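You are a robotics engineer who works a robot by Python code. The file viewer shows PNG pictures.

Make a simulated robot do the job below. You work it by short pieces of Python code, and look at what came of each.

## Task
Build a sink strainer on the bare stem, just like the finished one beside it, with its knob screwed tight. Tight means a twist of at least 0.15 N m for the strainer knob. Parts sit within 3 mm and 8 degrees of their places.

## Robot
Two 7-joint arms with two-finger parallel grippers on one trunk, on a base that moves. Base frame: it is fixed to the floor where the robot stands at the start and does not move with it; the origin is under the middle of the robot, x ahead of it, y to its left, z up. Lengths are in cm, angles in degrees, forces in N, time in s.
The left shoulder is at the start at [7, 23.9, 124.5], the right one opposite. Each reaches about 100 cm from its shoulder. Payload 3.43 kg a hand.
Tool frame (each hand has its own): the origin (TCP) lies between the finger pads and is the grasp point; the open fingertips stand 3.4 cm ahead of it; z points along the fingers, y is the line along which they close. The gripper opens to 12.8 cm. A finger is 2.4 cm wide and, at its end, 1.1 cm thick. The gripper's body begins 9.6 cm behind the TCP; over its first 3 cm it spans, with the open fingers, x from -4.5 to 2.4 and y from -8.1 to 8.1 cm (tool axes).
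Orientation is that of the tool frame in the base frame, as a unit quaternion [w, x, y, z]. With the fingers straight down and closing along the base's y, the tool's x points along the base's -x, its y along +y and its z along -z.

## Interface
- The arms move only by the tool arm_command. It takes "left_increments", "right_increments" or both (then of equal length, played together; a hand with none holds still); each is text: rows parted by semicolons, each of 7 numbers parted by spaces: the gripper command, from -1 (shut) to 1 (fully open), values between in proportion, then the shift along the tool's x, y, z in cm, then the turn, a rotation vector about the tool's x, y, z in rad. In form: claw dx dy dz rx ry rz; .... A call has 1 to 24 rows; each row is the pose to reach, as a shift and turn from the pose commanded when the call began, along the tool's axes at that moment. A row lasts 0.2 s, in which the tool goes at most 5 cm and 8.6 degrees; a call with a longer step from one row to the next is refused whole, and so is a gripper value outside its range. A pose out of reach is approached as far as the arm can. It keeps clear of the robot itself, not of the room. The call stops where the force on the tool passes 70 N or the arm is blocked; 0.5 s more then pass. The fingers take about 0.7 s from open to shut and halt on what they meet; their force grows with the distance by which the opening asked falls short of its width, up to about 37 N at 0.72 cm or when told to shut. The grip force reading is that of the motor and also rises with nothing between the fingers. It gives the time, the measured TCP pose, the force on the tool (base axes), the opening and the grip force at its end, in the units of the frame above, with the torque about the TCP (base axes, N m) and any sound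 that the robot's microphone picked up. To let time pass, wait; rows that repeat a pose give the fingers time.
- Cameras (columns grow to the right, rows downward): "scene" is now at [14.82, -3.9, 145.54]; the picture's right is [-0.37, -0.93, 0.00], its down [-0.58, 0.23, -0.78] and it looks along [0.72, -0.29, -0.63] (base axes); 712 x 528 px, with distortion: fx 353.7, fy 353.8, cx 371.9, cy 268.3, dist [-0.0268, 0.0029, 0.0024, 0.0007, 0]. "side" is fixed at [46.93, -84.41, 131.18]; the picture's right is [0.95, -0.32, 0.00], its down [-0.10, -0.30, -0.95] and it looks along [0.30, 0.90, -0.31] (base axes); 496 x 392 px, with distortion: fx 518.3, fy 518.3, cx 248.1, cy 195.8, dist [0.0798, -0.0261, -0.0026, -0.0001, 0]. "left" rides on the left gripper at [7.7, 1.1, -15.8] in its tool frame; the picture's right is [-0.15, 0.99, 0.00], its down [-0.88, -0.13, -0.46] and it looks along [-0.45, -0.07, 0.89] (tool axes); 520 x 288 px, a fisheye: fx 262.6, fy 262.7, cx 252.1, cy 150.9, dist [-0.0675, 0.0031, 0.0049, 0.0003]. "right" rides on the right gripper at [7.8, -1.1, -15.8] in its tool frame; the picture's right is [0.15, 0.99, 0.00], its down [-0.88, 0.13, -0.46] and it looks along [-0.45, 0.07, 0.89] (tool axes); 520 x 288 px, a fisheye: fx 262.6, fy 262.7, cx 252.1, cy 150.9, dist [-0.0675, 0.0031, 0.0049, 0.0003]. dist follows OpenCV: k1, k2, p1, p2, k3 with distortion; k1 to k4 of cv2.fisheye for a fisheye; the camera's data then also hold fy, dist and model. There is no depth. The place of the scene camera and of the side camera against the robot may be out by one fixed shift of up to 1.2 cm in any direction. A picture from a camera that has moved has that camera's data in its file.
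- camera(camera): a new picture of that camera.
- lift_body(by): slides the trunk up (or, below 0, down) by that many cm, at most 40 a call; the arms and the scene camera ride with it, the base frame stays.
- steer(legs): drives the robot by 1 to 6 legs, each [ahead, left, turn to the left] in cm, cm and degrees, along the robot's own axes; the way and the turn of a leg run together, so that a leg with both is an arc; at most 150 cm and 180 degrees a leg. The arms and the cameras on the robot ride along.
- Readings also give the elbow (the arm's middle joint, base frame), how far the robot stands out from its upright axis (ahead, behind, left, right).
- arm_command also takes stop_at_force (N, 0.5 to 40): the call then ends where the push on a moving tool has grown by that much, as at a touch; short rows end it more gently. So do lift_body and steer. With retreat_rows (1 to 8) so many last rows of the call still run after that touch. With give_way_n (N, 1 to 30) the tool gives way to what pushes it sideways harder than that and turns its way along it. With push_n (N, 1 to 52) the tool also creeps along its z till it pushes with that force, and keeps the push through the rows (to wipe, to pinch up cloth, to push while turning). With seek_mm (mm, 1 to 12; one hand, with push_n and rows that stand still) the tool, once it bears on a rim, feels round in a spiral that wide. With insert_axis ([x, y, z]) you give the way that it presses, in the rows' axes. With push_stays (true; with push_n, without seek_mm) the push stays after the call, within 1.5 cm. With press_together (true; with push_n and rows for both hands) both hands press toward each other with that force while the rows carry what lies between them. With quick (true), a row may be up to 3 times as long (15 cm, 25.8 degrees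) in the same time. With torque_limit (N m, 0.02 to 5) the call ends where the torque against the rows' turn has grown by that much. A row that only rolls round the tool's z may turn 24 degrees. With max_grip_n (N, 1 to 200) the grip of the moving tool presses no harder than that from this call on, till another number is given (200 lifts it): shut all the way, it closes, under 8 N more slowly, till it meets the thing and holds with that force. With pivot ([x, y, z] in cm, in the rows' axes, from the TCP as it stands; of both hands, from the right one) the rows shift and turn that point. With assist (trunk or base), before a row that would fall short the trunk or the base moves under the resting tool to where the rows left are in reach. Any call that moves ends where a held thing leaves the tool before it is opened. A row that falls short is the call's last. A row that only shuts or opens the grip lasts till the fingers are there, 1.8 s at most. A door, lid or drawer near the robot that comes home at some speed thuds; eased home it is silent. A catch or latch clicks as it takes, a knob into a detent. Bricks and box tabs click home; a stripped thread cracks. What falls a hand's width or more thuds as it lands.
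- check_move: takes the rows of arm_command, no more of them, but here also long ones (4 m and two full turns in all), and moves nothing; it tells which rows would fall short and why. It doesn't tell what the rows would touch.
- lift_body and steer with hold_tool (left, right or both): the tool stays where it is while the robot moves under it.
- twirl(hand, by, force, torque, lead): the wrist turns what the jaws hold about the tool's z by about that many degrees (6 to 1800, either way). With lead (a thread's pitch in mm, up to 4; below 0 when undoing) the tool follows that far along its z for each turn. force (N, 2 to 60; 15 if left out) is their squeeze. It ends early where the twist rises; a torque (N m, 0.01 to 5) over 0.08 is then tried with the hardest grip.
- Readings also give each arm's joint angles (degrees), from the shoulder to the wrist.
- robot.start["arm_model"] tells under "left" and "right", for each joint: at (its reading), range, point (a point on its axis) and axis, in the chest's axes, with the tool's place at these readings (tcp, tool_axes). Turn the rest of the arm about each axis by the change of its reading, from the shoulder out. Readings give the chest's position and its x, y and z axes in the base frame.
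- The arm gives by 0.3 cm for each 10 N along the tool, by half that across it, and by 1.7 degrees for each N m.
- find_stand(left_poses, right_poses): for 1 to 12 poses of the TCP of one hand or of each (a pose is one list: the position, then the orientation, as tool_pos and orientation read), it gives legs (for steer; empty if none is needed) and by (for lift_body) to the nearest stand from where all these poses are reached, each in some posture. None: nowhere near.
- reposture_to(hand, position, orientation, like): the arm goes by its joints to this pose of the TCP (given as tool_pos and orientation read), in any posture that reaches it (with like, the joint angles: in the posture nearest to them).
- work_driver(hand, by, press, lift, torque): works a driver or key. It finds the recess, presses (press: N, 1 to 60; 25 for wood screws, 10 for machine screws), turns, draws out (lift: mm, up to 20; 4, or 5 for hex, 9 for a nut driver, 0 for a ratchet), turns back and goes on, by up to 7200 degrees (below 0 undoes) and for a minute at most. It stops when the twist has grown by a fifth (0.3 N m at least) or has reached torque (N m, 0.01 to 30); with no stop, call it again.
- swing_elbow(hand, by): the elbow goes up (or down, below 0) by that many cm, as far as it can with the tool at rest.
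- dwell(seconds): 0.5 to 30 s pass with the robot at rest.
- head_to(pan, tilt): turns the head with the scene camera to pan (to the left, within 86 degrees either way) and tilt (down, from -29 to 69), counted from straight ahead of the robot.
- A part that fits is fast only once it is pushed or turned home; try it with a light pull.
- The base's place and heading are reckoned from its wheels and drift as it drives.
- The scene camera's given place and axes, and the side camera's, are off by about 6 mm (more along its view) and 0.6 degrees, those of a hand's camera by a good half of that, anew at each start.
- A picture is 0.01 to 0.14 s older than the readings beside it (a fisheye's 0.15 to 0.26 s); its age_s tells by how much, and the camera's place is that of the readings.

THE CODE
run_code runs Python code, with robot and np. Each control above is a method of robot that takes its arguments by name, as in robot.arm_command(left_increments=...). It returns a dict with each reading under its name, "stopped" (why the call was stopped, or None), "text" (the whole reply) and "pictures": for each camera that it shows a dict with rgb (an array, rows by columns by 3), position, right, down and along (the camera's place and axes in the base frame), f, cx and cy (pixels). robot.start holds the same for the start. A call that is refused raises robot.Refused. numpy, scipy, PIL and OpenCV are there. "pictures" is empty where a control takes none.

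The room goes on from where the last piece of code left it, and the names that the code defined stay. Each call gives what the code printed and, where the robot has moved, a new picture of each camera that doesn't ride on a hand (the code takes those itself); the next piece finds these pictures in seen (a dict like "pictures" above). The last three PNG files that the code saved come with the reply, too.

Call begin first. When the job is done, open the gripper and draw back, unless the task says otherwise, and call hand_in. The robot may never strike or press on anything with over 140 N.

Request:
begin()

```text
The code runs in /workdir/runs/start0.
time: 0.0
left_tool_pos: [52.09, 3.5, 122.14]
left_orientation: [0.0, -0.001, 1.0, 0.0]
left_force: [0.7, 0.1, -0.7]
left_torque: [0.01, -0.01, 0.03]
left_grip_width: 12.79
left_gripper_force: 0.1
left_joint angles: [110.2, 20.8, -82.6, 102.3, -68.3, 99.6, -95.3]
left_elbow: [45.18, 35.92, 139.14]
right_tool_pos: [41.06, -32.27, 122.09]
right_orientation: [0.0, 0.0, 1.0, 0.001]
right_force: [0.4, 0.3, 0.2]
right_torque: [-0.02, -0.01, -0.02]
right_grip_width: 12.78
right_gripper_force: 0.1
right_joint angles: [100.3, 60.9, -62.0, 127.3, -61.7, 115.1, -106.0]
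right_elbow: [29.87, -59.91, 130.14]
trunk travel left (down, up): [-72.5, 21.5]
robot x, y, heading: [-0.12, 0.12, 0.1]
stands out: [57.0, 29.9, 42.5, 68.1]
chest position: [0.55, -0.2, 124.46]
chest axes: [[1.0, 0.0, -0.0038], [0.0, 1.0, 0.0012], [0.0038, -0.0012, 1.0]]
head pan, tilt: [-21.9, 38.7]
at 0 s; pictures: scene, side
```

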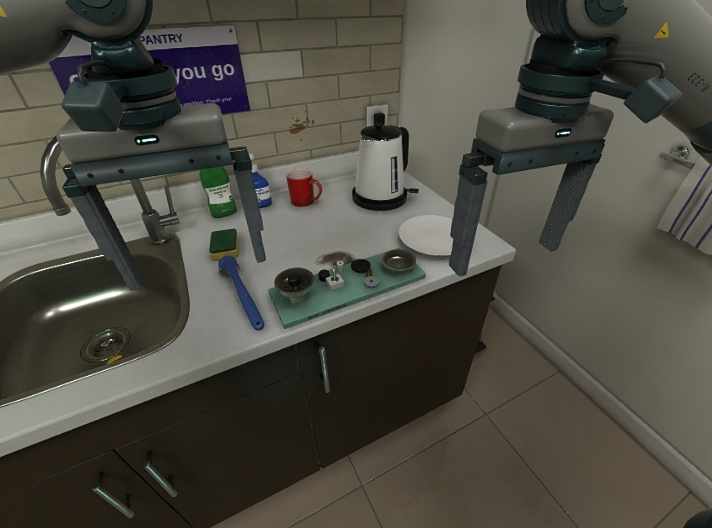

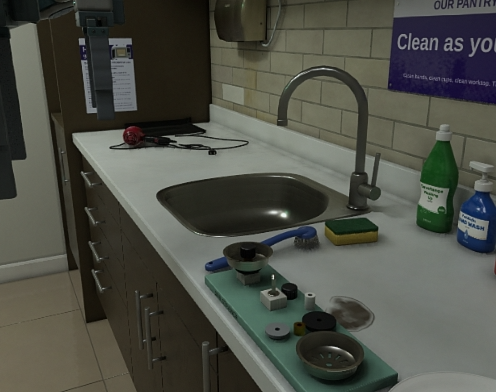

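```python
from PIL import Image
import cv2, json
print(robot.start.keys())
for k,v in robot.start['pictures'].items():
    print(k,{a:(b if a!='rgb' else b.shape) for a,b in v.items()})
print(robot.start['arm_model'])
def crop(rgb,box,s,name):
    im=Image.fromarray(rgb).crop(box); im=im.resize((im.width*s,im.height*s),Image.BICUBIC); im.save(name)
crop(robot.start['pictures']['scene']['rgb'],(255,225,440,340),6,'a.png')
crop(robot.start['pictures']['side']['rgb'],(195,220,410,392),5,'b.png')
```

```text
dict_keys(['stopped', 'text', 'time', 'left_tool_pos', 'left_orientation', 'left_force', 'left_torque', 'left_grip_width', 'left_gripper_force', 'left_joint angles', 'left_elbow', 'right_tool_pos', 'right_orientation', 'right_force', 'right_torque', 'right_grip_width', 'right_gripper_force', 'right_joint angles', 'right_elbow', 'trunk travel left (down, up)', 'robot x, y, heading', 'stands out', 'chest position', 'chest axes', 'head pan, tilt', 'pictures', 'arm_model'])
scene {'position': array([ 14.82,  -3.9 , 145.54]), 'right': array([-3.733e-01, -9.277e-01,  3.000e-04]), 'down': array([-0.5825,  0.2341, -0.7784]), 'along': array([ 0.7221, -0.2907, -0.6278]), 'f': 353.7, 'cx': 371.9, 'cy': 268.3, 'fy': 353.8, 'dist': array([-0.0268,  0.0029,  0.0024,  0.0007,  0.    ]), 'model': 'radial', 'age_s': 0.038, 'rgb': (528, 712, 3)}
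right {'position': array([ 33.35, -33.43, 137.84]), 'right': array([-1.453e-01,  9.894e-01,  7.000e-04]), 'down': array([0.8806, 0.129 , 0.4559]), 'along': array([ 0.4509,  0.0668, -0.89  ]), 'f': 262.6, 'cx': 252.1, 'cy': 150.9, 'fy': 262.7, 'dist': array([-0.0675,  0.0031,  0.0049,  0.0003]), 'model': 'fisheye', 'age_s': 0.18, 'rgb': (288, 520, 3)}
left {'position': array([ 44.36,   4.48, 137.9 ]), 'right': array([0.1466, 0.9892, 0.0022]), 'down': array([ 0.8805, -0.1314,  0.4556]), 'along': array([ 0.4508, -0.0648, -0.8903]), 'f': 262.6, 'cx': 252.1, 'cy': 150.9, 'fy': 262.7, 'dist': array([-0.0675,  0.0031,  0.0049,  0.0003]), 'model': 'fisheye', 'age_s': 0.161, 'rgb': (288, 520, 3)}
side {'position': array([ 46.93, -84.41, 131.18]), 'right': array([ 0.9482, -0.3177,  0.    ]), 'down': array([-0.099 , -0.2955, -0.9502]), 'along': array([ 0.3019,  0.901 , -0.3117]), 'f': 518.3, 'cx': 248.1, 'cy': 195.8, 'fy': 518.3, 'dist': array([ 0.0798, -0.0261, -0.0026, -0.0001,  0.    ]), 'model': 'radial', 'age_s': 0.042, 'rgb': (392, 496, 3)}
{'left': {'at': [110.24, 20.77, -82.63, 102.3, -68.3, 99.6, -95.31], 'range': [[-66.0, 170.0], [-23.0, 147.0], [-147.0, 147.0], [2.0, 144.0], [-164.0, 164.0], [-115.0, 115.0], [-172.0, 172.0]], 'point': [[6.53, 16.48, 0.04], [6.53, 24.09, 0.03], [17.79, 28.65, 4.23], [44.99, 36.27, 14.81], [48.97, 26.19, 17.84], [51.06, 3.73, 21.71], [51.1, 3.72, 16.21]], 'axis': [[0.0, -1.0, 0.0012], [-0.3495, 0.0011, 0.9369], [-0.8761, -0.3549, -0.3264], [0.3893, -0.1211, -0.9131], [-0.0914, 0.9814, -0.1691], [0.9956, 0.0939, 0.007], [-0.0072, 0.0017, 1.0]], 'slides': [False, False, False, False, False, False, False], 'tcp': [51.23, 3.69, -1.88], 'tool_axes': [[-1.0, -0.0014, -0.0071], [-0.0014, 1.0, -0.0017], [0.0072, -0.0017, -1.0]]}, 'right': {'at': [100.27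, 60.92, -61.98, 127.25, -61.66, 115.12, -105.97], 'range': [[-66.0, 170.0], [-23.0, 147.0], [-147.0, 147.0], [2.0, 144.0], [-164.0, 164.0], [-115.0, 115.0], [-172.0, 172.0]], 'point': [[6.53, -16.18, 0.08], [6.53, -23.79, 0.09], [12.67, -35.03, 1.24], [29.2, -59.83, 5.89], [34.43, -51.87, 11.89], [40.07, -31.93, 21.61], [40.1, -31.94, 16.11]], 'axis': [[0.0, -1.0, 0.0012], [0.182, -0.0012, -0.9833], [0.4779, -0.8738, 0.0895], [-0.5644, -0.2274, 0.7936], [0.2465, 0.871, 0.4249], [-0.9613, 0.2753, -0.0067], [0.0065, -0.0014, -1.0]], 'slides': [False, False, False, False, False, False, False], 'tcp': [40.22, -31.96, -1.99], 'tool_axes': [[-1.0, 0.0002, -0.0065], [0.0002, 1.0, -0.0014], [0.0065, -0.0014, -1.0]]}}
at 0 s; pictures: a.png, b.png
```

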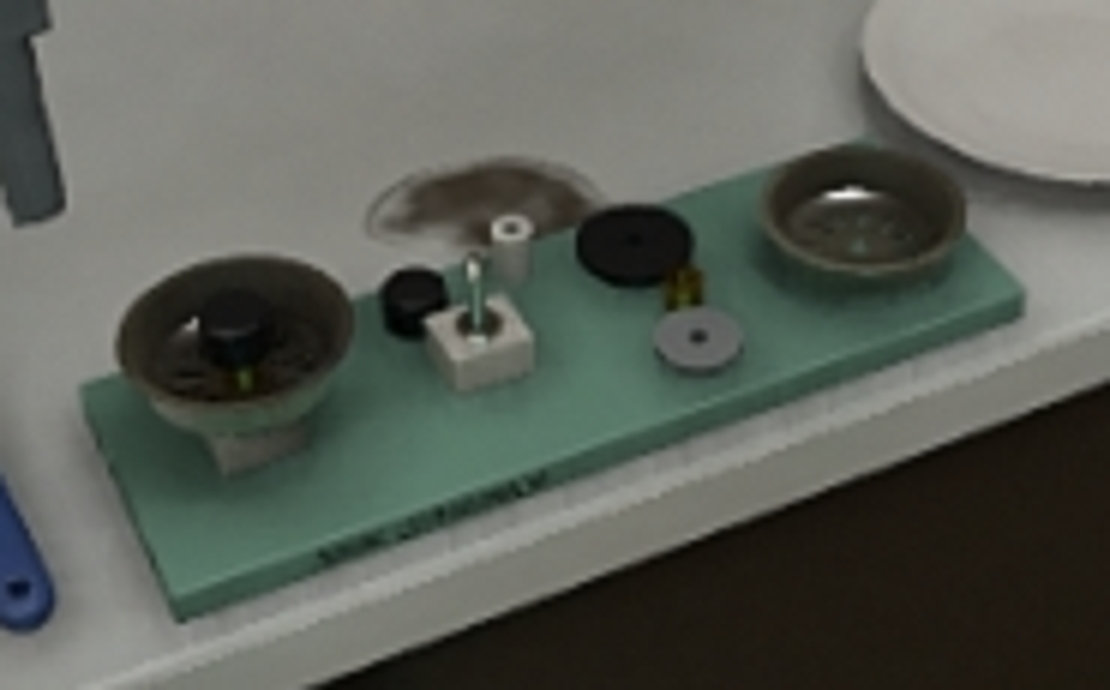

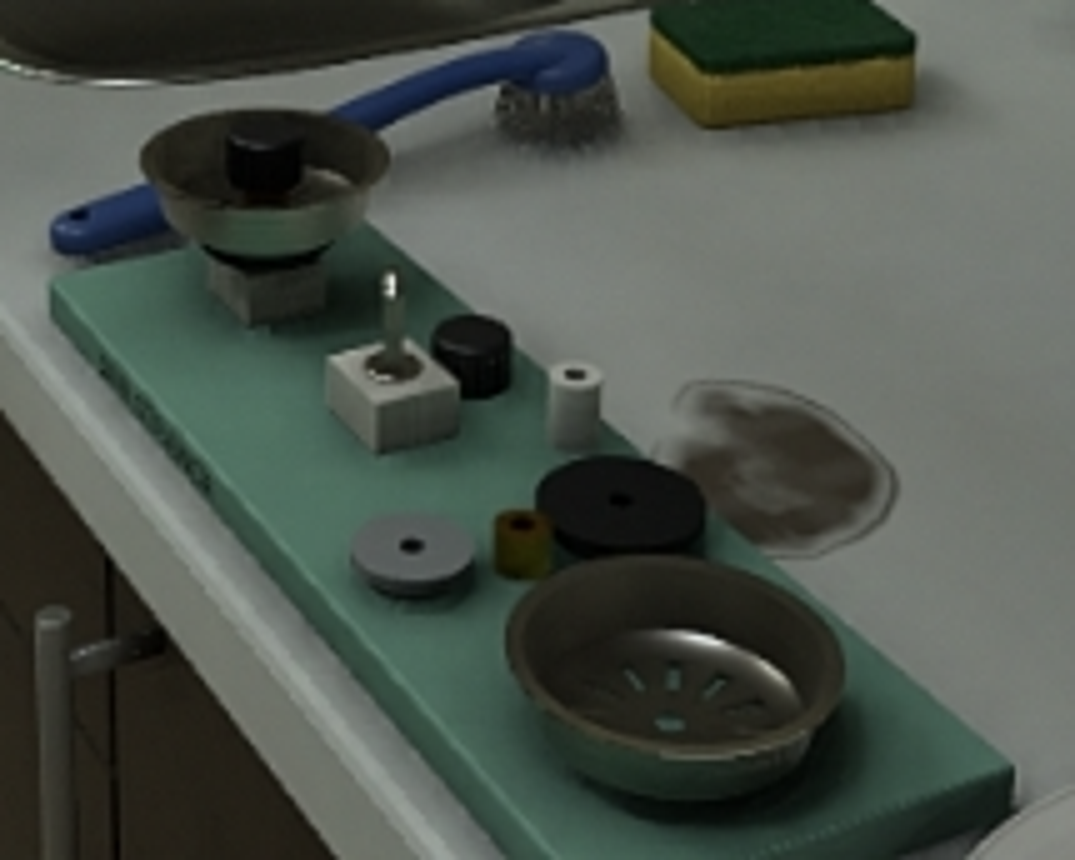

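```python
from scipy.spatial.transform import Rotation as Rot
def Rc(c): return np.array([c['right'],c['down'],c['along']],float)
def Kc(c): return np.array([[c['f'],0,c['cx']],[0,c.get('fy',c['f']),c['cy']],[0,0,1]],float)
def ray(c,uv):
    p=np.array(uv,float).reshape(1,1,2)
    if c['model']=='fisheye': n=cv2.fisheye.undistortPoints(p,Kc(c),np.array(c['dist'],float)).ravel()
    else: n=cv2.undistortPoints(p,Kc(c),np.array(c['dist'],float)).ravel()
    d=Rc(c).T@np.array([n[0],n[1],1]); return d/np.linalg.norm(d)
def proj(c,P):
    P=np.atleast_2d(np.array(P,float)); q=(P-c['position'])@Rc(c).T
    if c['model']=='fisheye':
        r=np.hypot(q[:,0],q[:,1]); th=np.arctan2(r,q[:,2]); k=c['dist']
        td=th*(1+k[0]*th**2+k[1]*th**4+k[2]*th**6+k[3]*th**8); s=td/np.maximum(r,1e-9)
        return np.c_[c['f']*q[:,0]*s+c['cx'],c['fy']*q[:,1]*s+c['cy']]
    return cv2.projectPoints(q.reshape(-1,1,3),np.zeros(3),np.zeros(3),Kc(c),np.array(c['dist'],float))[0].reshape(-1,2)
def tri(obs):
    A=np.zeros((3,3));b=np.zeros(3)
    for c,uv in obs:
        d=ray(c,uv);M=np.eye(3)-np.outer(d,d);A+=M;b+=M@c['position']
    P=np.linalg.solve(A,b)
    return P,[float(np.linalg.norm(np.cross(P-c['position'],ray(c,uv)))) for c,uv in obs]
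def onz(c,uv,z):
    d=ray(c,uv); return c['position']+d*(z-c['position'][2])/d[2]
S0=robot.start['pictures']['scene'];D0=robot.start['pictures']['side']
def A(x,y): return (255+(x+.5)/6-.5,225+(y+.5)/6-.5)
def B(x,y): return (195+(x+.5)/5-.5,220+(y+.5)/5-.5)
for n,a,b in [('stemtip',(473,257),(391,272)),('stembase',(479,322),(393,365)),('knob',(414,288),(472,335)),('white',(511,228),(576,374)),('black',(634,240),(620,498)),('grey',(698,337),(412,545)),('brass',(684,272),(523,522)),('basket',(863,208),(676,655)),('fin knob',(235,308),(265,140)),('corner FL',(178,598),(51,281))]:
    P,e=tri([(S0,A(*a)),(D0,B(*b))]);print(n,P.round(2),np.round(e,2))
Image.fromarray(robot.start['pictures']['right']['rgb']).resize((1040,576),Image.BICUBIC).save('a.png')
Image.fromarray(robot.start['pictures']['left']['rgb']).resize((1040,576),Image.BICUBIC).save('b.png')
```

```text
stemtip [ 73.38 -18.76  96.43] [0.9 0.9]
stembase [ 73.47 -18.8   93.27] [0.87 0.87]
knob [ 76.75 -17.17  92.91] [0.87 0.87]
white [ 78.21 -21.56  93.56] [0.82 0.82]
black [ 77.34 -26.37  92.25] [0.76 0.76]
grey [ 70.97 -26.62  92.15] [0.77 0.77]
brass [ 74.01 -27.27  92.74] [0.85 0.85]
basket [ 74.53 -35.11  93.43] [0.71 0.71]
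fin knob [72.41 -9.96 97.33] [1.06 1.06]
corner FL [66.05 -5.74 91.01] [0.91 0.91]
at 0 s; pictures: a.png, b.png
```

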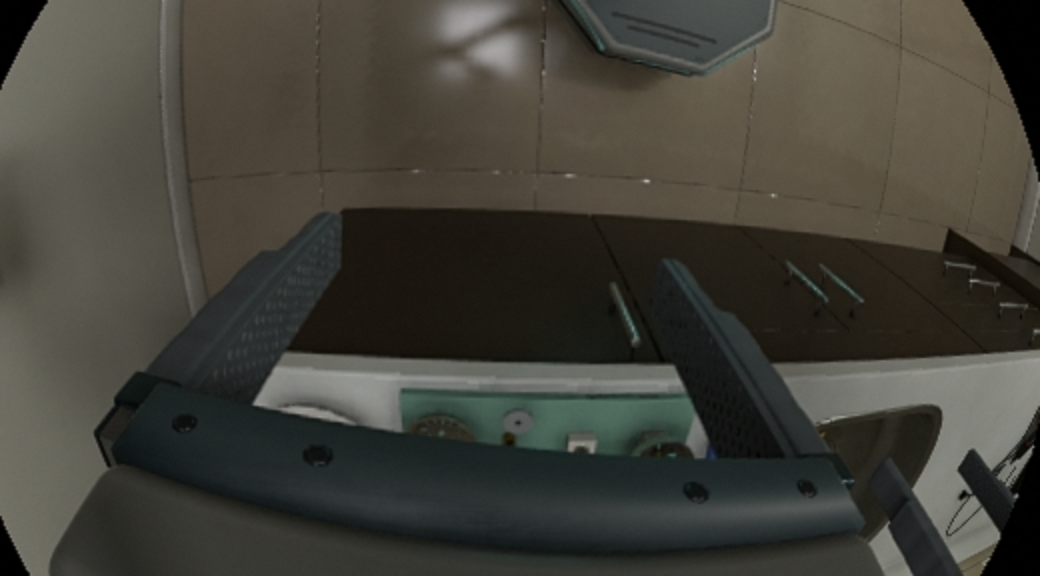

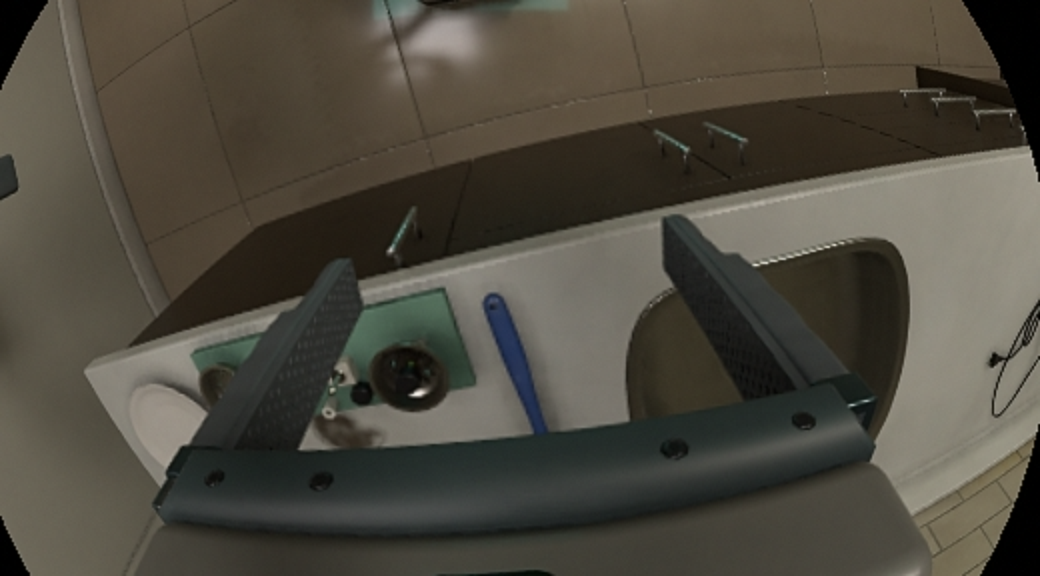

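```python
for uv in [(500,303),(600,400),(690,490)]: print('wall',onz(S0,uv,0).round(1))
for uv in [(514,251),(300,330),(0,441)]: print('counter edge',onz(S0,uv,89.5).round(1))
for n,uv in [('kettle',(378,200)),('plate',(430,235)),('mug',(301,203)),('brush end',(257,323)),('tap',(160,238))]: print(n,onz(S0,uv,90).round(1))
last=dict(robot.start)
def q2R(q): return Rot.from_quat([q[1],q[2],q[3],q[0]]).as_matrix()
def R2q(R): q=Rot.from_matrix(R).as_quat(); return [float(q[3]),float(q[0]),float(q[1]),float(q[2])]
def upd(r):
    global last
    last=dict(last); last.update({k:v for k,v in r.items()}); return r
def pose(h): return np.array(last[h+'_tool_pos'],float),q2R(last[h+'_orientation'])
grip={'left':1.0,'right':1.0}
def mkrows(h,P,R=None,g=None,step=4.0,astep=7.5,n=None):
    p0,R0=pose(h); R=R0 if R is None else R; g=grip[h] if g is None else g
    d=R0.T@(np.array(P,float)-p0); rv=Rot.from_matrix(R0.T@R).as_rotvec()
    if n is None: n=max(1,int(np.ceil(np.linalg.norm(d)/step)),int(np.ceil(np.degrees(np.linalg.norm(rv))/astep)))
    return [[g,*(d*i/n),*(rv*i/n)] for i in range(1,n+1)]
def txt(rows): return '; '.join(' '.join('%.4f'%x for x in r) for r in rows)
def st(h,r=None):
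    r=r or last
    print(h,'t',r.get('time'),'pos',r[h+'_tool_pos'],'q',r[h+'_orientation'],'F',r[h+'_force'],'T',r[h+'_torque'],'w',r[h+'_grip_width'],'gf',r[h+'_gripper_force'],'stop',r.get('stopped'))
def move(h,P,R=None,g=None,step=4.0,astep=7.5,hold=0,quiet=False,**kw):
    if g is not None: grip[h]=g
    while True:
        rows=mkrows(h,P,R,g,step,astep)
        more=len(rows)+hold>24
        rows=rows[:20] if more else rows+[rows[-1]]*hold
        r=upd(robot.arm_command(**{h+'_increments':txt(rows)},**kw))
        if not more or r['stopped']: break
    if not quiet: st(h,r)
    return r
def chk(h,P,R):
    r=robot.check_move(**{h+'_increments':txt(mkrows(h,P,R,n=8))}); print(r['text'])
def down(yaw=0,):
    return Rot.from_euler('z',yaw,degrees=True).as_matrix()@np.diag([-1.,1,-1])
def cam(n):
    r=robot.camera(camera=n); return r['pictures'][n]
def frame(z,x):
    z=np.array(z,float);z/=np.linalg.norm(z);x=np.array(x,float);x=x-z*(x@z);x/=np.linalg.norm(x);return np.c_[x,np.cross(z,x),z]
chk('right',[74,-19,97],down(0))
chk('right',[74,-35,95],down(90))
chk('left',[68,-10,102],frame([1,0,0],[0,0,-1]))
```

```text
wall [ 124.3 -128.9    0. ]
wall [  56.  -131.7    0. ]
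wall [  15.6 -132.7    0. ]
counter edge [ 71.9 -68.2  89.5]
counter edge [65.9 -8.4 89.5]
counter edge [60.9 42.1 89.5]
kettle [111.2 -44.9  90. ]
plate [ 86.5 -50.5  90. ]
mug [118.8 -20.8  90. ]
brush end [70.7 -0.3 90. ]
tap [113.9  21.   90. ]
every row is in reach
right hand would fall short: row 4, 5, 6, 7, 8 (row 4: joint 7 at its end (1 is at the shoulder); short by 0.4 cm and 1.0 degrees; another posture of the arm reaches the last pose; with assist the robot looks for a place from which the rows are in reach)
every row is in reach
at 0 s; pictures: scene, side
```

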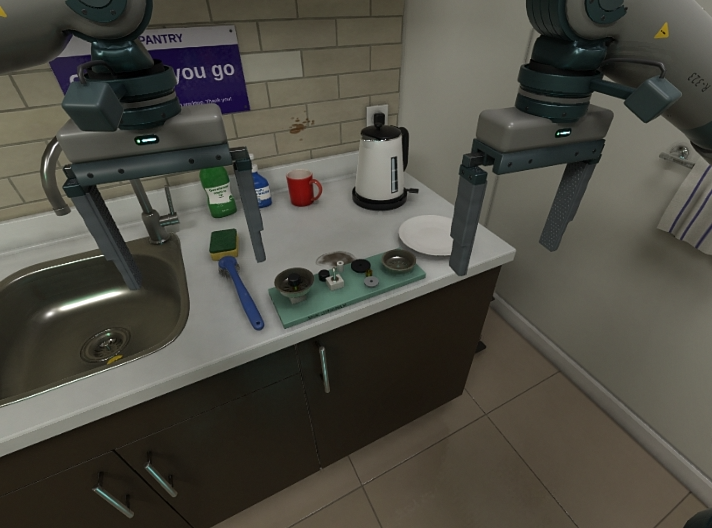

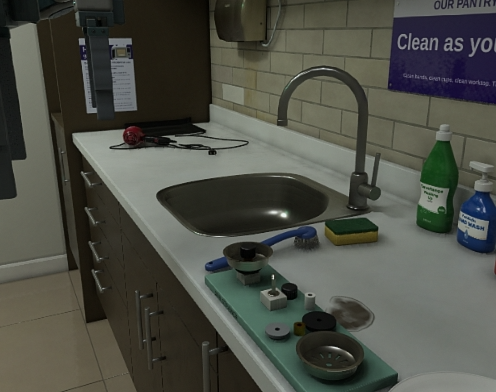

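```python
RL=frame([1,0,0],[0,0,-1])
move('left',[55,-8,112],RL)
print(last['left_joint angles'],last['left_elbow'])
c=cam('left');print(c['position'])
Image.fromarray(c['rgb']).resize((1040,576),Image.BICUBIC).save('a.png')
```

```text
left t 4.0 pos [54.89, -8.1, 112.12] q [0.708, 0.0, 0.707, 0.001] F [-0.4, 0.1, -1.4] T [-0.01, 0.0, 0.0] w 12.79 gf 0.0 stop None
[116.7, -20.1, -131.5, 125.7, -143.3, 115.9, -24.3] [43.34, 6.98, 139.83]
[ 39.03  -6.85 104.25]
at 4 s; pictures: scene, side, a.png
```

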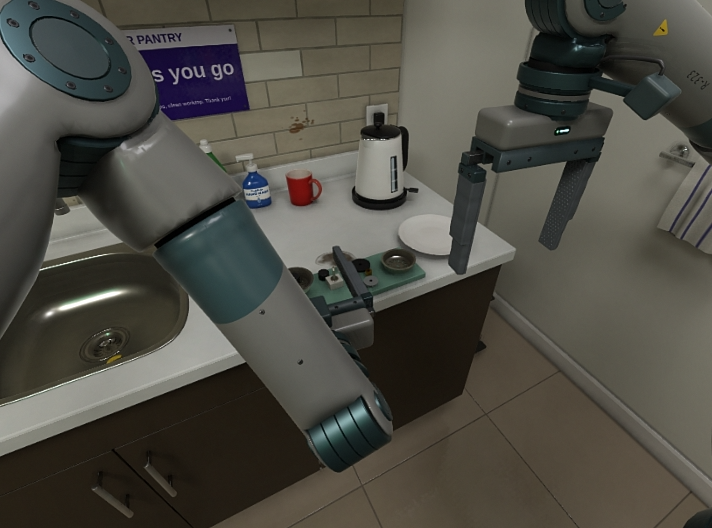

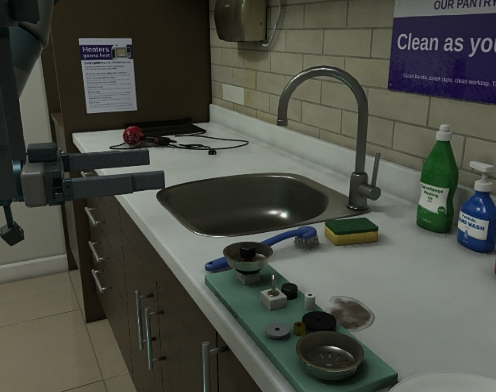

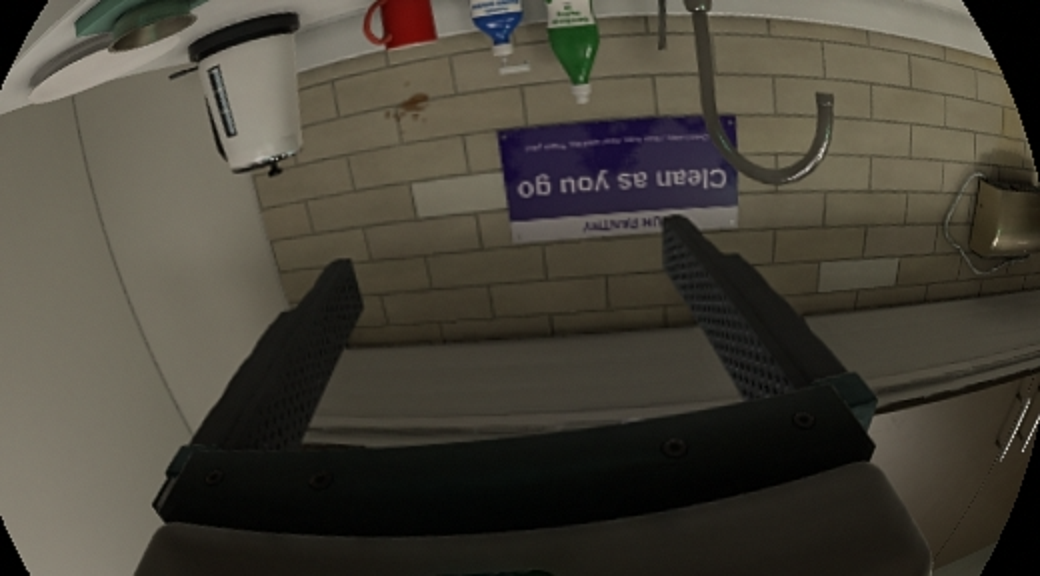

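```python
CAMP={'left':np.array([7.7,1.1,-15.8]),'right':np.array([7.8,-1.1,-15.8])}
def campose(h,C,R): return np.array(C,float)-R@CAMP[h]
a=np.radians(3);RL=frame([np.cos(a),0,-np.sin(a)],[0,0,-1])
P=campose('left',[50,-9,95.0],RL);print(P)
move('left',[P[0],P[1],108],RL)
move('left',P,RL,stop_at_force=10)
print(last['left_joint angles'],last['left_elbow'])
c=cam('left');print(c['position'])
Image.fromarray(c['rgb']).rotate(180).resize((1560,864),Image.BICUBIC).save('a.png')
```

```text
[ 66.18133351 -10.1        101.86253931]
left t 5.6 pos [66.26, -10.24, 108.06] q [0.687, -0.001, 0.726, -0.001] F [-0.9, 0.1, 0.3] T [0.0, -0.04, 0.01] w 12.79 gf 0.1 stop None
left t 9.3 pos [66.16, -9.91, 101.71] q [0.688, 0.001, 0.726, -0.002] F [0.0, -0.5, -0.5] T [-0.01, 0.02, 0.01] w 12.79 gf 0.0 stop None
[101.7, -16.3, -139.8, 103.1, -158.0, 101.1, -33.2] [47.31, 10.09, 130.38]
[50.03 -8.73 94.79]
at 9 s; pictures: scene, side, a.png
```

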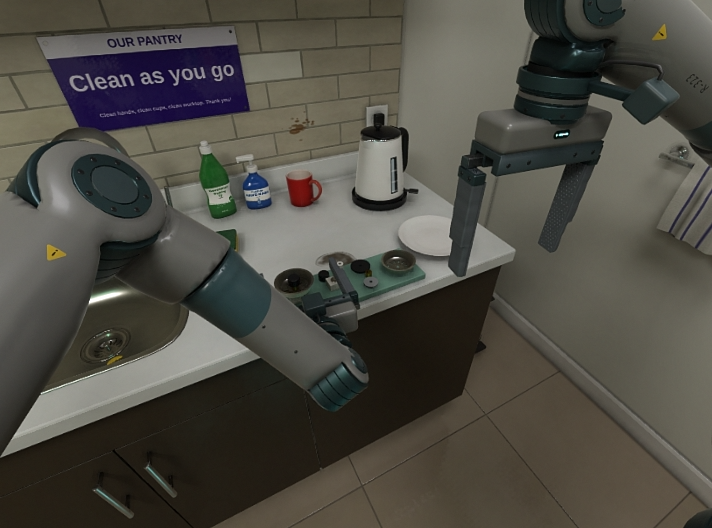

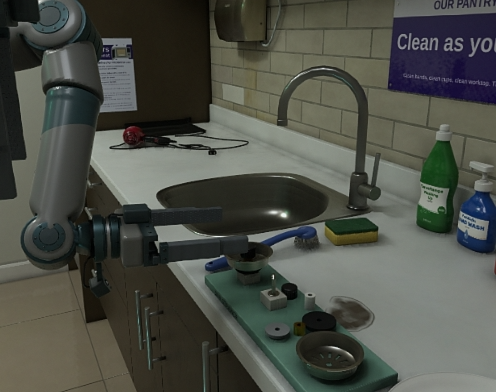

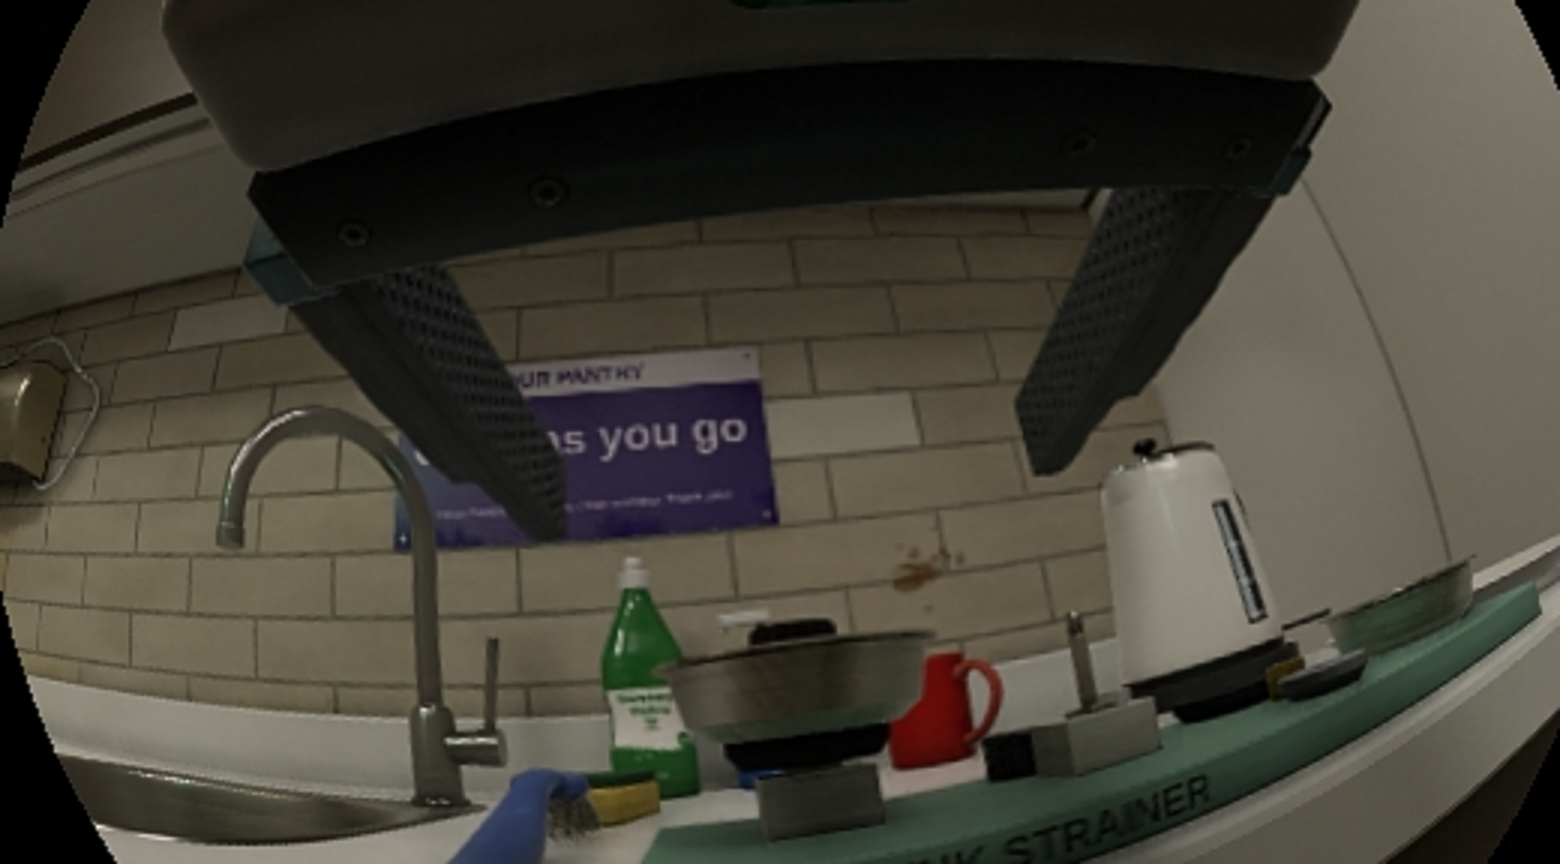

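```python
L1=c
def camavg(n,k=4):
    cs=[cam(n) for i in range(k)]; c=dict(cs[-1]); c['rgb']=np.mean([x['rgb'].astype(float) for x in cs],0).round().astype(np.uint8); return c
def view(c,P,half=6,size=1000,name='a.png',up=(0,0,1),gain=1.0,gamma=1.0,aspect=1.0,save=True):
    # virtual pinhole looking at P; returns virtual camera
    d=np.array(P,float)-c['position'];D=np.linalg.norm(d);d/=D
    r=np.cross(d,up);r/=np.linalg.norm(r);dn=np.cross(d,r)
    f=size/2/half*D;H=int(size*aspect)
    u,v=np.meshgrid(np.arange(size)-size/2,np.arange(H)-H/2)
    pts=c['position']+10*(d+u[...,None]/f*r+v[...,None]/f*dn)
    uv=proj(c,pts.reshape(-1,3)).reshape(H,size,2).astype(np.float32)
    im=cv2.remap(c['rgb'],uv[...,0],uv[...,1],cv2.INTER_CUBIC)
    im=(np.clip((im/255.*gain),0,1)**gamma*255).astype(np.uint8)
    if save: Image.fromarray(im).save(name)
    return dict(position=c['position'],right=r,down=dn,along=d,f=f,fy=f,cx=size/2,cy=H/2,dist=np.zeros(5),model='radial',rgb=im)
P=campose('left',[58,-10,94.8],RL)
move('left',P,RL,stop_at_force=8)
L2=camavg('left');print(L2['position'])
V=view(L2,[72.4,-10,95],5,gamma=0.6,aspect=0.8)
V2=view(L2,[74,-22,94],8,size=1400,name='b.png',gamma=0.6,aspect=0.5)
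```

```text
left t 13.1 pos [74.34, -11.08, 101.72] q [0.689, 0.002, 0.725, 0.003] F [-0.3, -0.6, 0.2] T [0.03, 0.01, -0.01] w 12.79 gf 0.0 stop None
[58.12 -9.95 94.76]
at 13 s; pictures: scene, side, a.png, b.png
```

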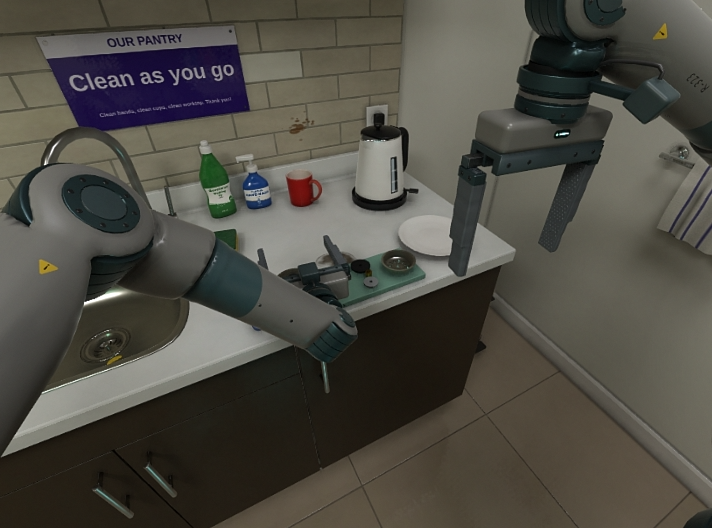

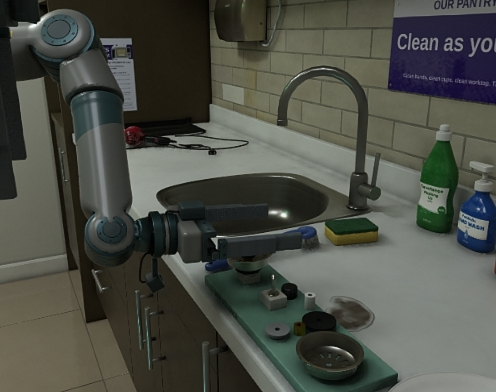

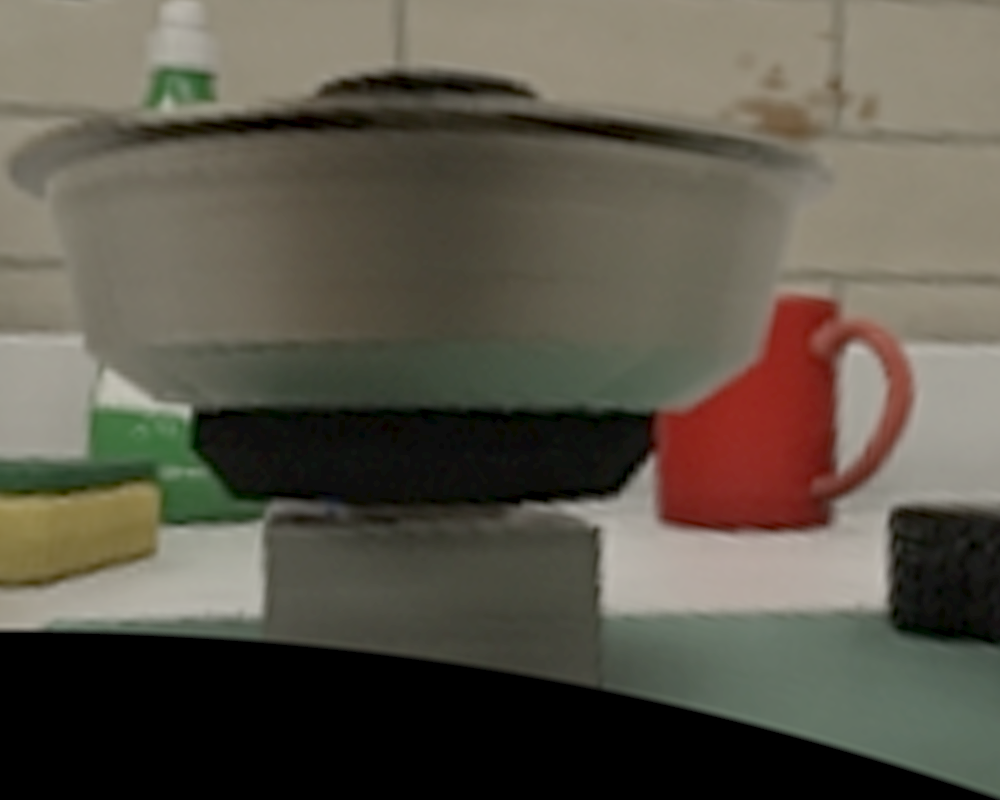

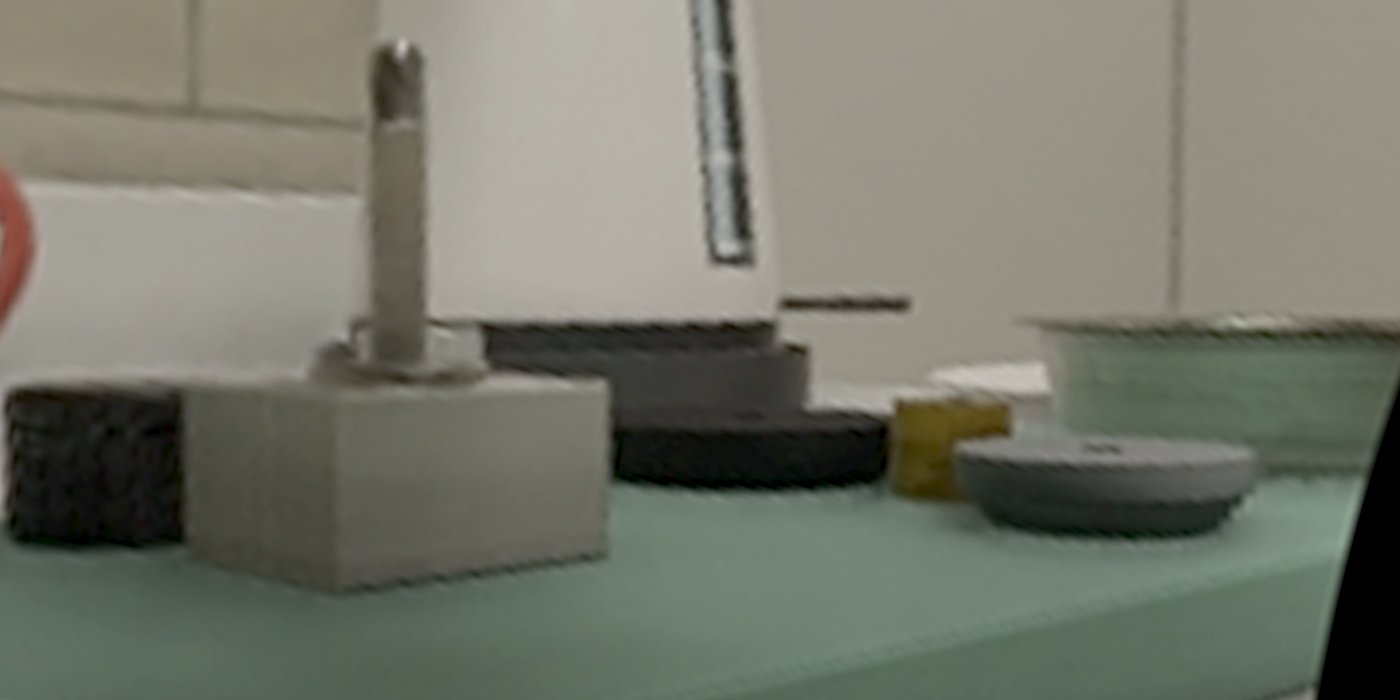

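```python
a=np.radians(5);RL2=frame([np.cos(a),0,-np.sin(a)],[0,0,-1])
P=campose('left',[58,-17,94.8],RL2)
move('left',P,RL2,stop_at_force=8)
L3=camavg('left');print(L3['position'])
P=campose('left',[57,-13,93.9],RL2)
move('left',P,RL2,stop_at_force=8)
L4=camavg('left');print(L4['position'])
V=view(L4,[72.4,-9.3,95],5,gamma=0.5,aspect=0.8)
V2=view(L3,[74,-23,94],10,size=1600,name='b.png',gamma=0.5,aspect=0.45)
```

```text
left t 16.4 pos [74.27, -18.11, 100.99] q [0.677, -0.002, 0.736, -0.002] F [0.3, 0.3, -0.9] T [0.02, 0.01, 0.01] w 12.79 gf 0.0 stop None
[ 57.98 -16.95  94.56]
left t 18.6 pos [73.38, -14.13, 100.36] q [0.674, -0.002, 0.739, 0.001] F [-0.2, 0.2, 0.4] T [0.0, 0.03, 0.02] w 12.79 gf 0.0 stop None
[ 56.93 -13.04  94.01]
at 19 s; pictures: scene, side, a.png, b.png
```

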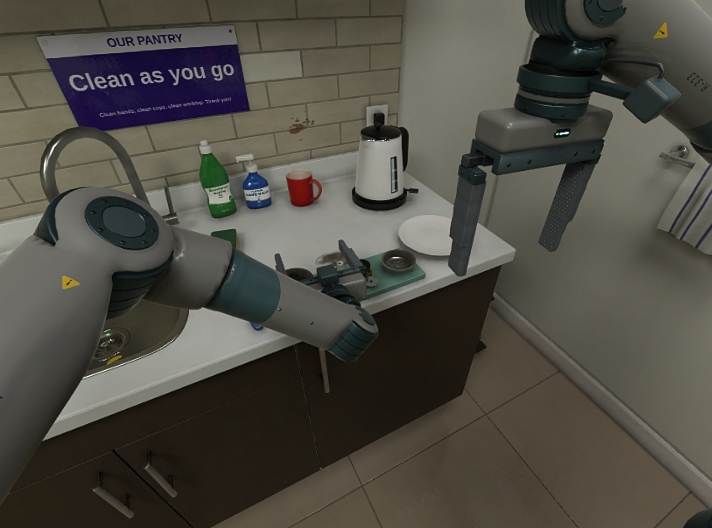

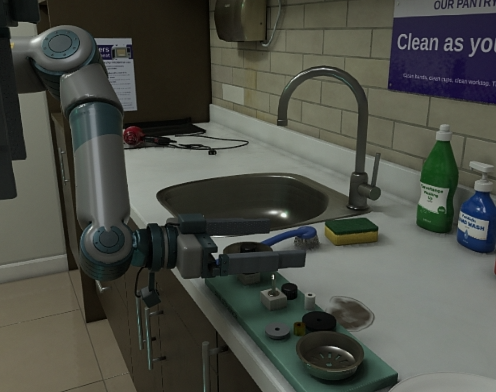

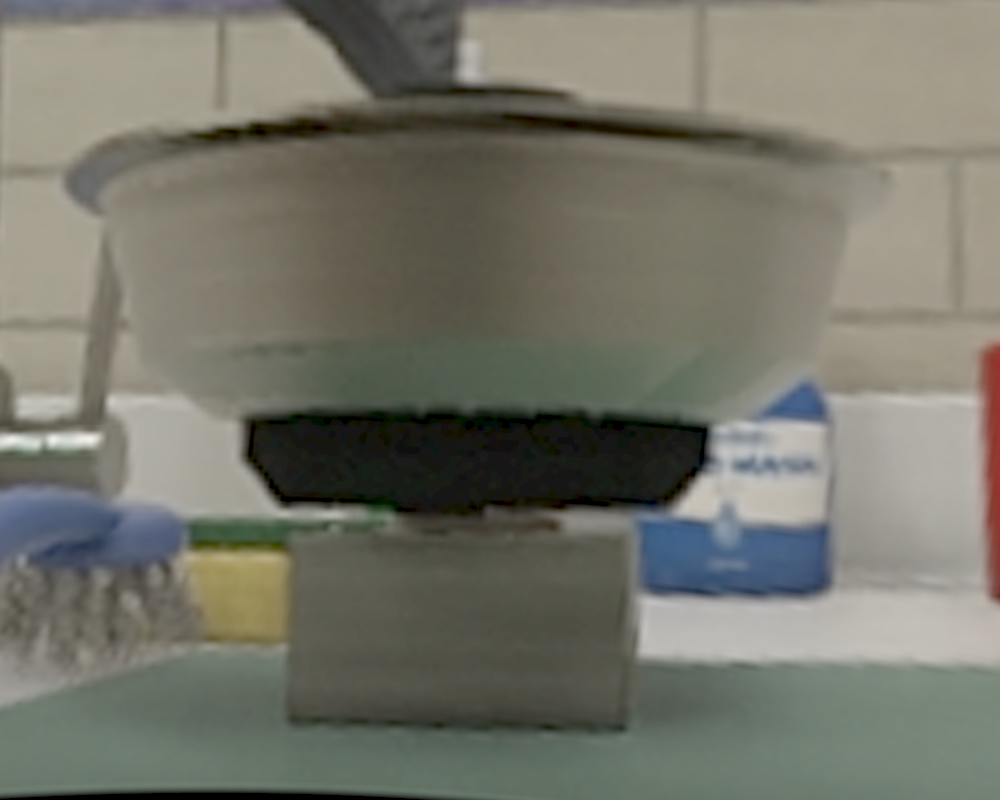

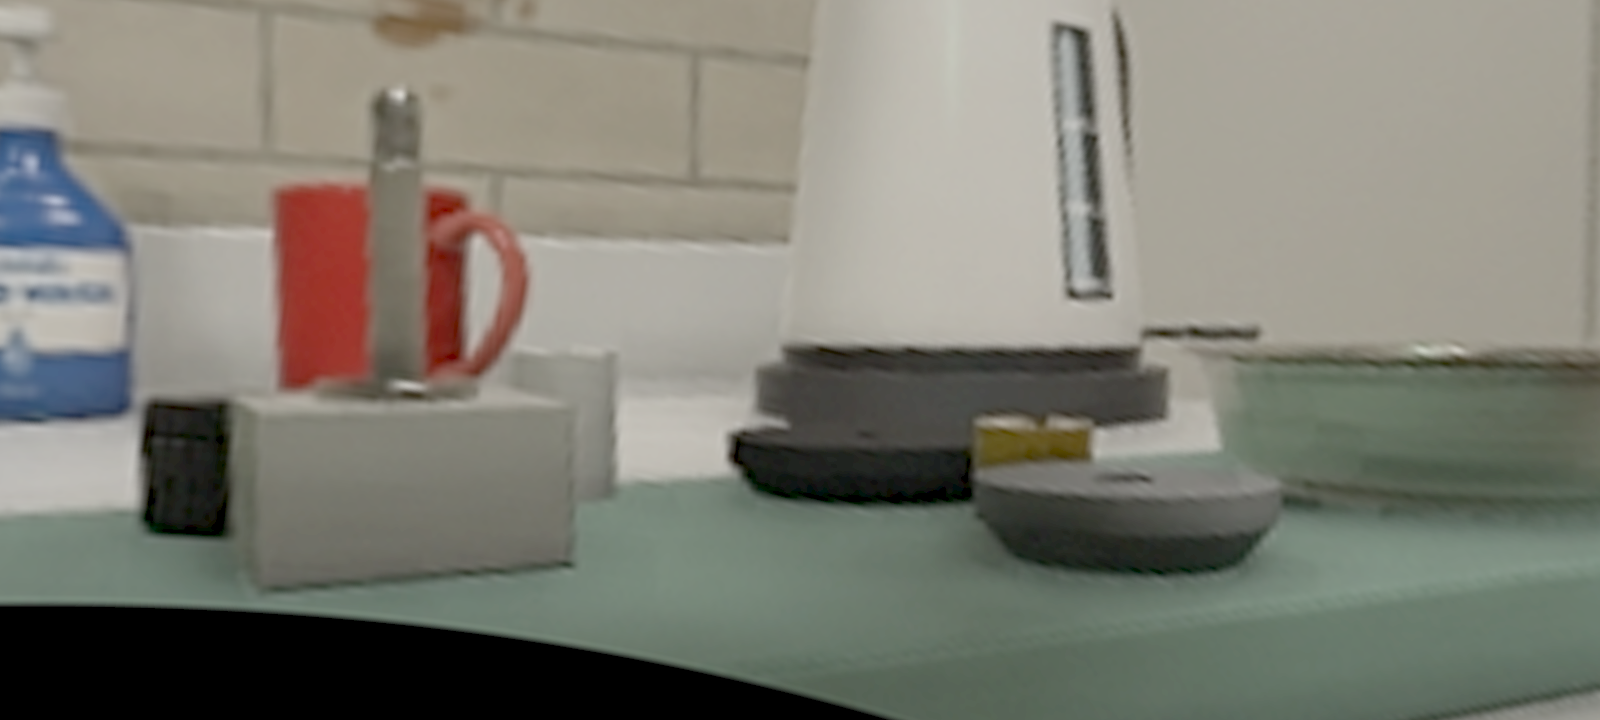

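```python
p,R=pose('left')
move('left',p+[-4,0,6],RL)
move('left',[60,18,112],RL)
move('right',[62,-26,115],down(0))
move('right',[79,-24,105],down(0))
print(last['right_joint angles'],last['right_elbow'])
R1=camavg('right');print(R1['position'])
Image.fromarray(R1['rgb']).rotate(180).resize((1560,864),Image.BICUBIC).save('a.png')
```

```text
left t 19.5 pos [69.5, -14.13, 106.34] q [0.687, 0.002, 0.727, -0.001] F [1.1, -0.2, 0.2] T [-0.03, 0.02, -0.02] w 12.79 gf 0.1 stop None
left t 21.4 pos [62.92, 7.1, 110.05] q [0.689, -0.002, 0.725, 0.002] F [-0.1, -0.4, -0.3] T [0.02, 0.0, 0.0] w 12.79 gf 0.0 stop None
right t 23.9 pos [61.94, -25.68, 114.85] q [0.0, 0.0, 1.0, 0.001] F [0.3, -1.1, -0.2] T [-0.02, 0.02, -0.02] w 12.78 gf 0.0 stop None
right t 25.6 pos [78.94, -24.23, 105.07] q [-0.001, 0.0, 1.0, 0.001] F [-0.2, 0.8, -0.6] T [0.06, 0.0, 0.02] w 12.78 gf 0.0 stop None
[93.4, 23.2, -88.8, 52.7, -89.0, 93.8, -150.4] [47.39, -37.77, 126.78]
[ 71.28 -25.31 120.9 ]
at 26 s; pictures: scene, side, a.png
```

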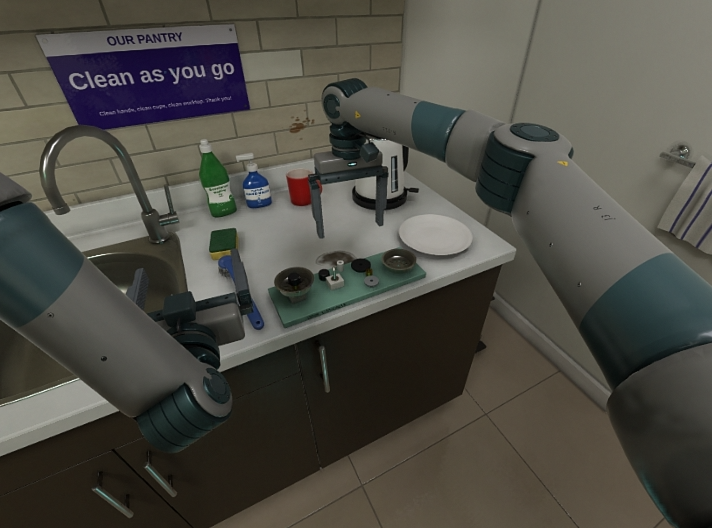

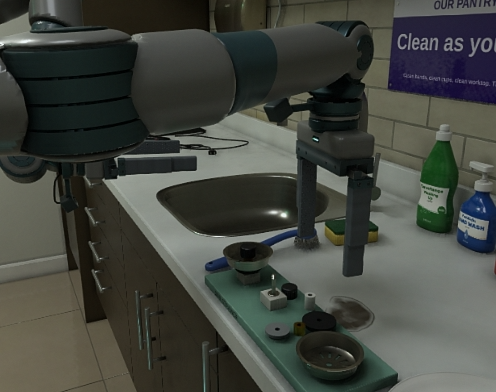

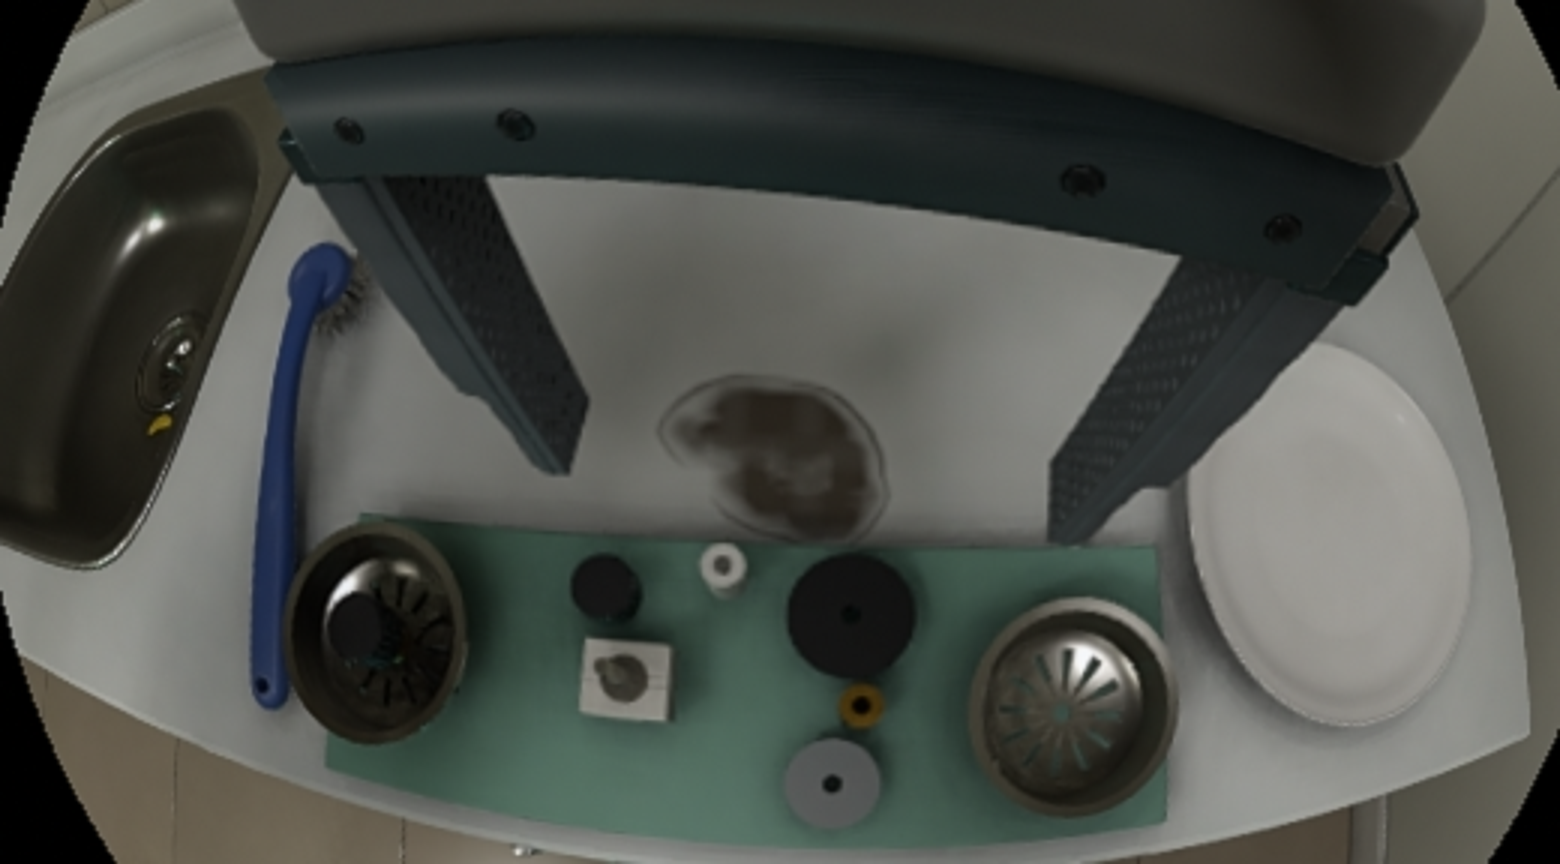

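```python
views={}
def snap(h,key,k=3):
    c=camavg(h,k); c['tool']=pose(h); views[key]=c; return c
R1['tool']=pose('right');views['R1']=R1
a=np.radians(22);Rt=frame([np.sin(a),0,-np.cos(a)],[-1,0,0])
move('right',[68,-17,105],Rt,hold=1)
R2=snap('right','R2')
view(R2,[73,-9.5,96],5,gamma=0.5,name='a.png')
move('right',[72,-26,103],down(0),hold=1)
R3=snap('right','R3')
move('right',[75,-26,104],down(-60),hold=1)
R4=snap('right','R4')
print(last['right_joint angles'])
Image.fromarray(R3['rgb']).rotate(180).resize((1560,864),Image.BICUBIC).save('b.png')
Image.fromarray(R4['rgb']).rotate(180).resize((1560,864),Image.BICUBIC).save('c.png')
```

```text
right t 27.9 pos [67.95, -17.06, 105.05] q [0.189, 0.0, 0.982, -0.003] F [0.1, -0.3, 0.3] T [0.01, 0.02, 0.03] w 12.78 gf 0.1 stop None
right t 29.2 pos [71.96, -25.92, 103.06] q [0.004, -0.003, 1.0, 0.003] F [0.3, -0.5, 1.2] T [-0.01, 0.0, -0.02] w 12.78 gf 0.0 stop None
right t 31.5 pos [75.09, -26.1, 103.99] q [0.002, 0.502, 0.865, -0.002] F [-0.2, 0.3, 0.3] T [-0.02, -0.01, 0.01] w 12.78 gf 0.1 stop None
[93.9, 30.6, -91.8, 66.7, -87.4, 91.4, -83.6]
at 32 s; pictures: scene, side, a.png, b.png, c.png
```

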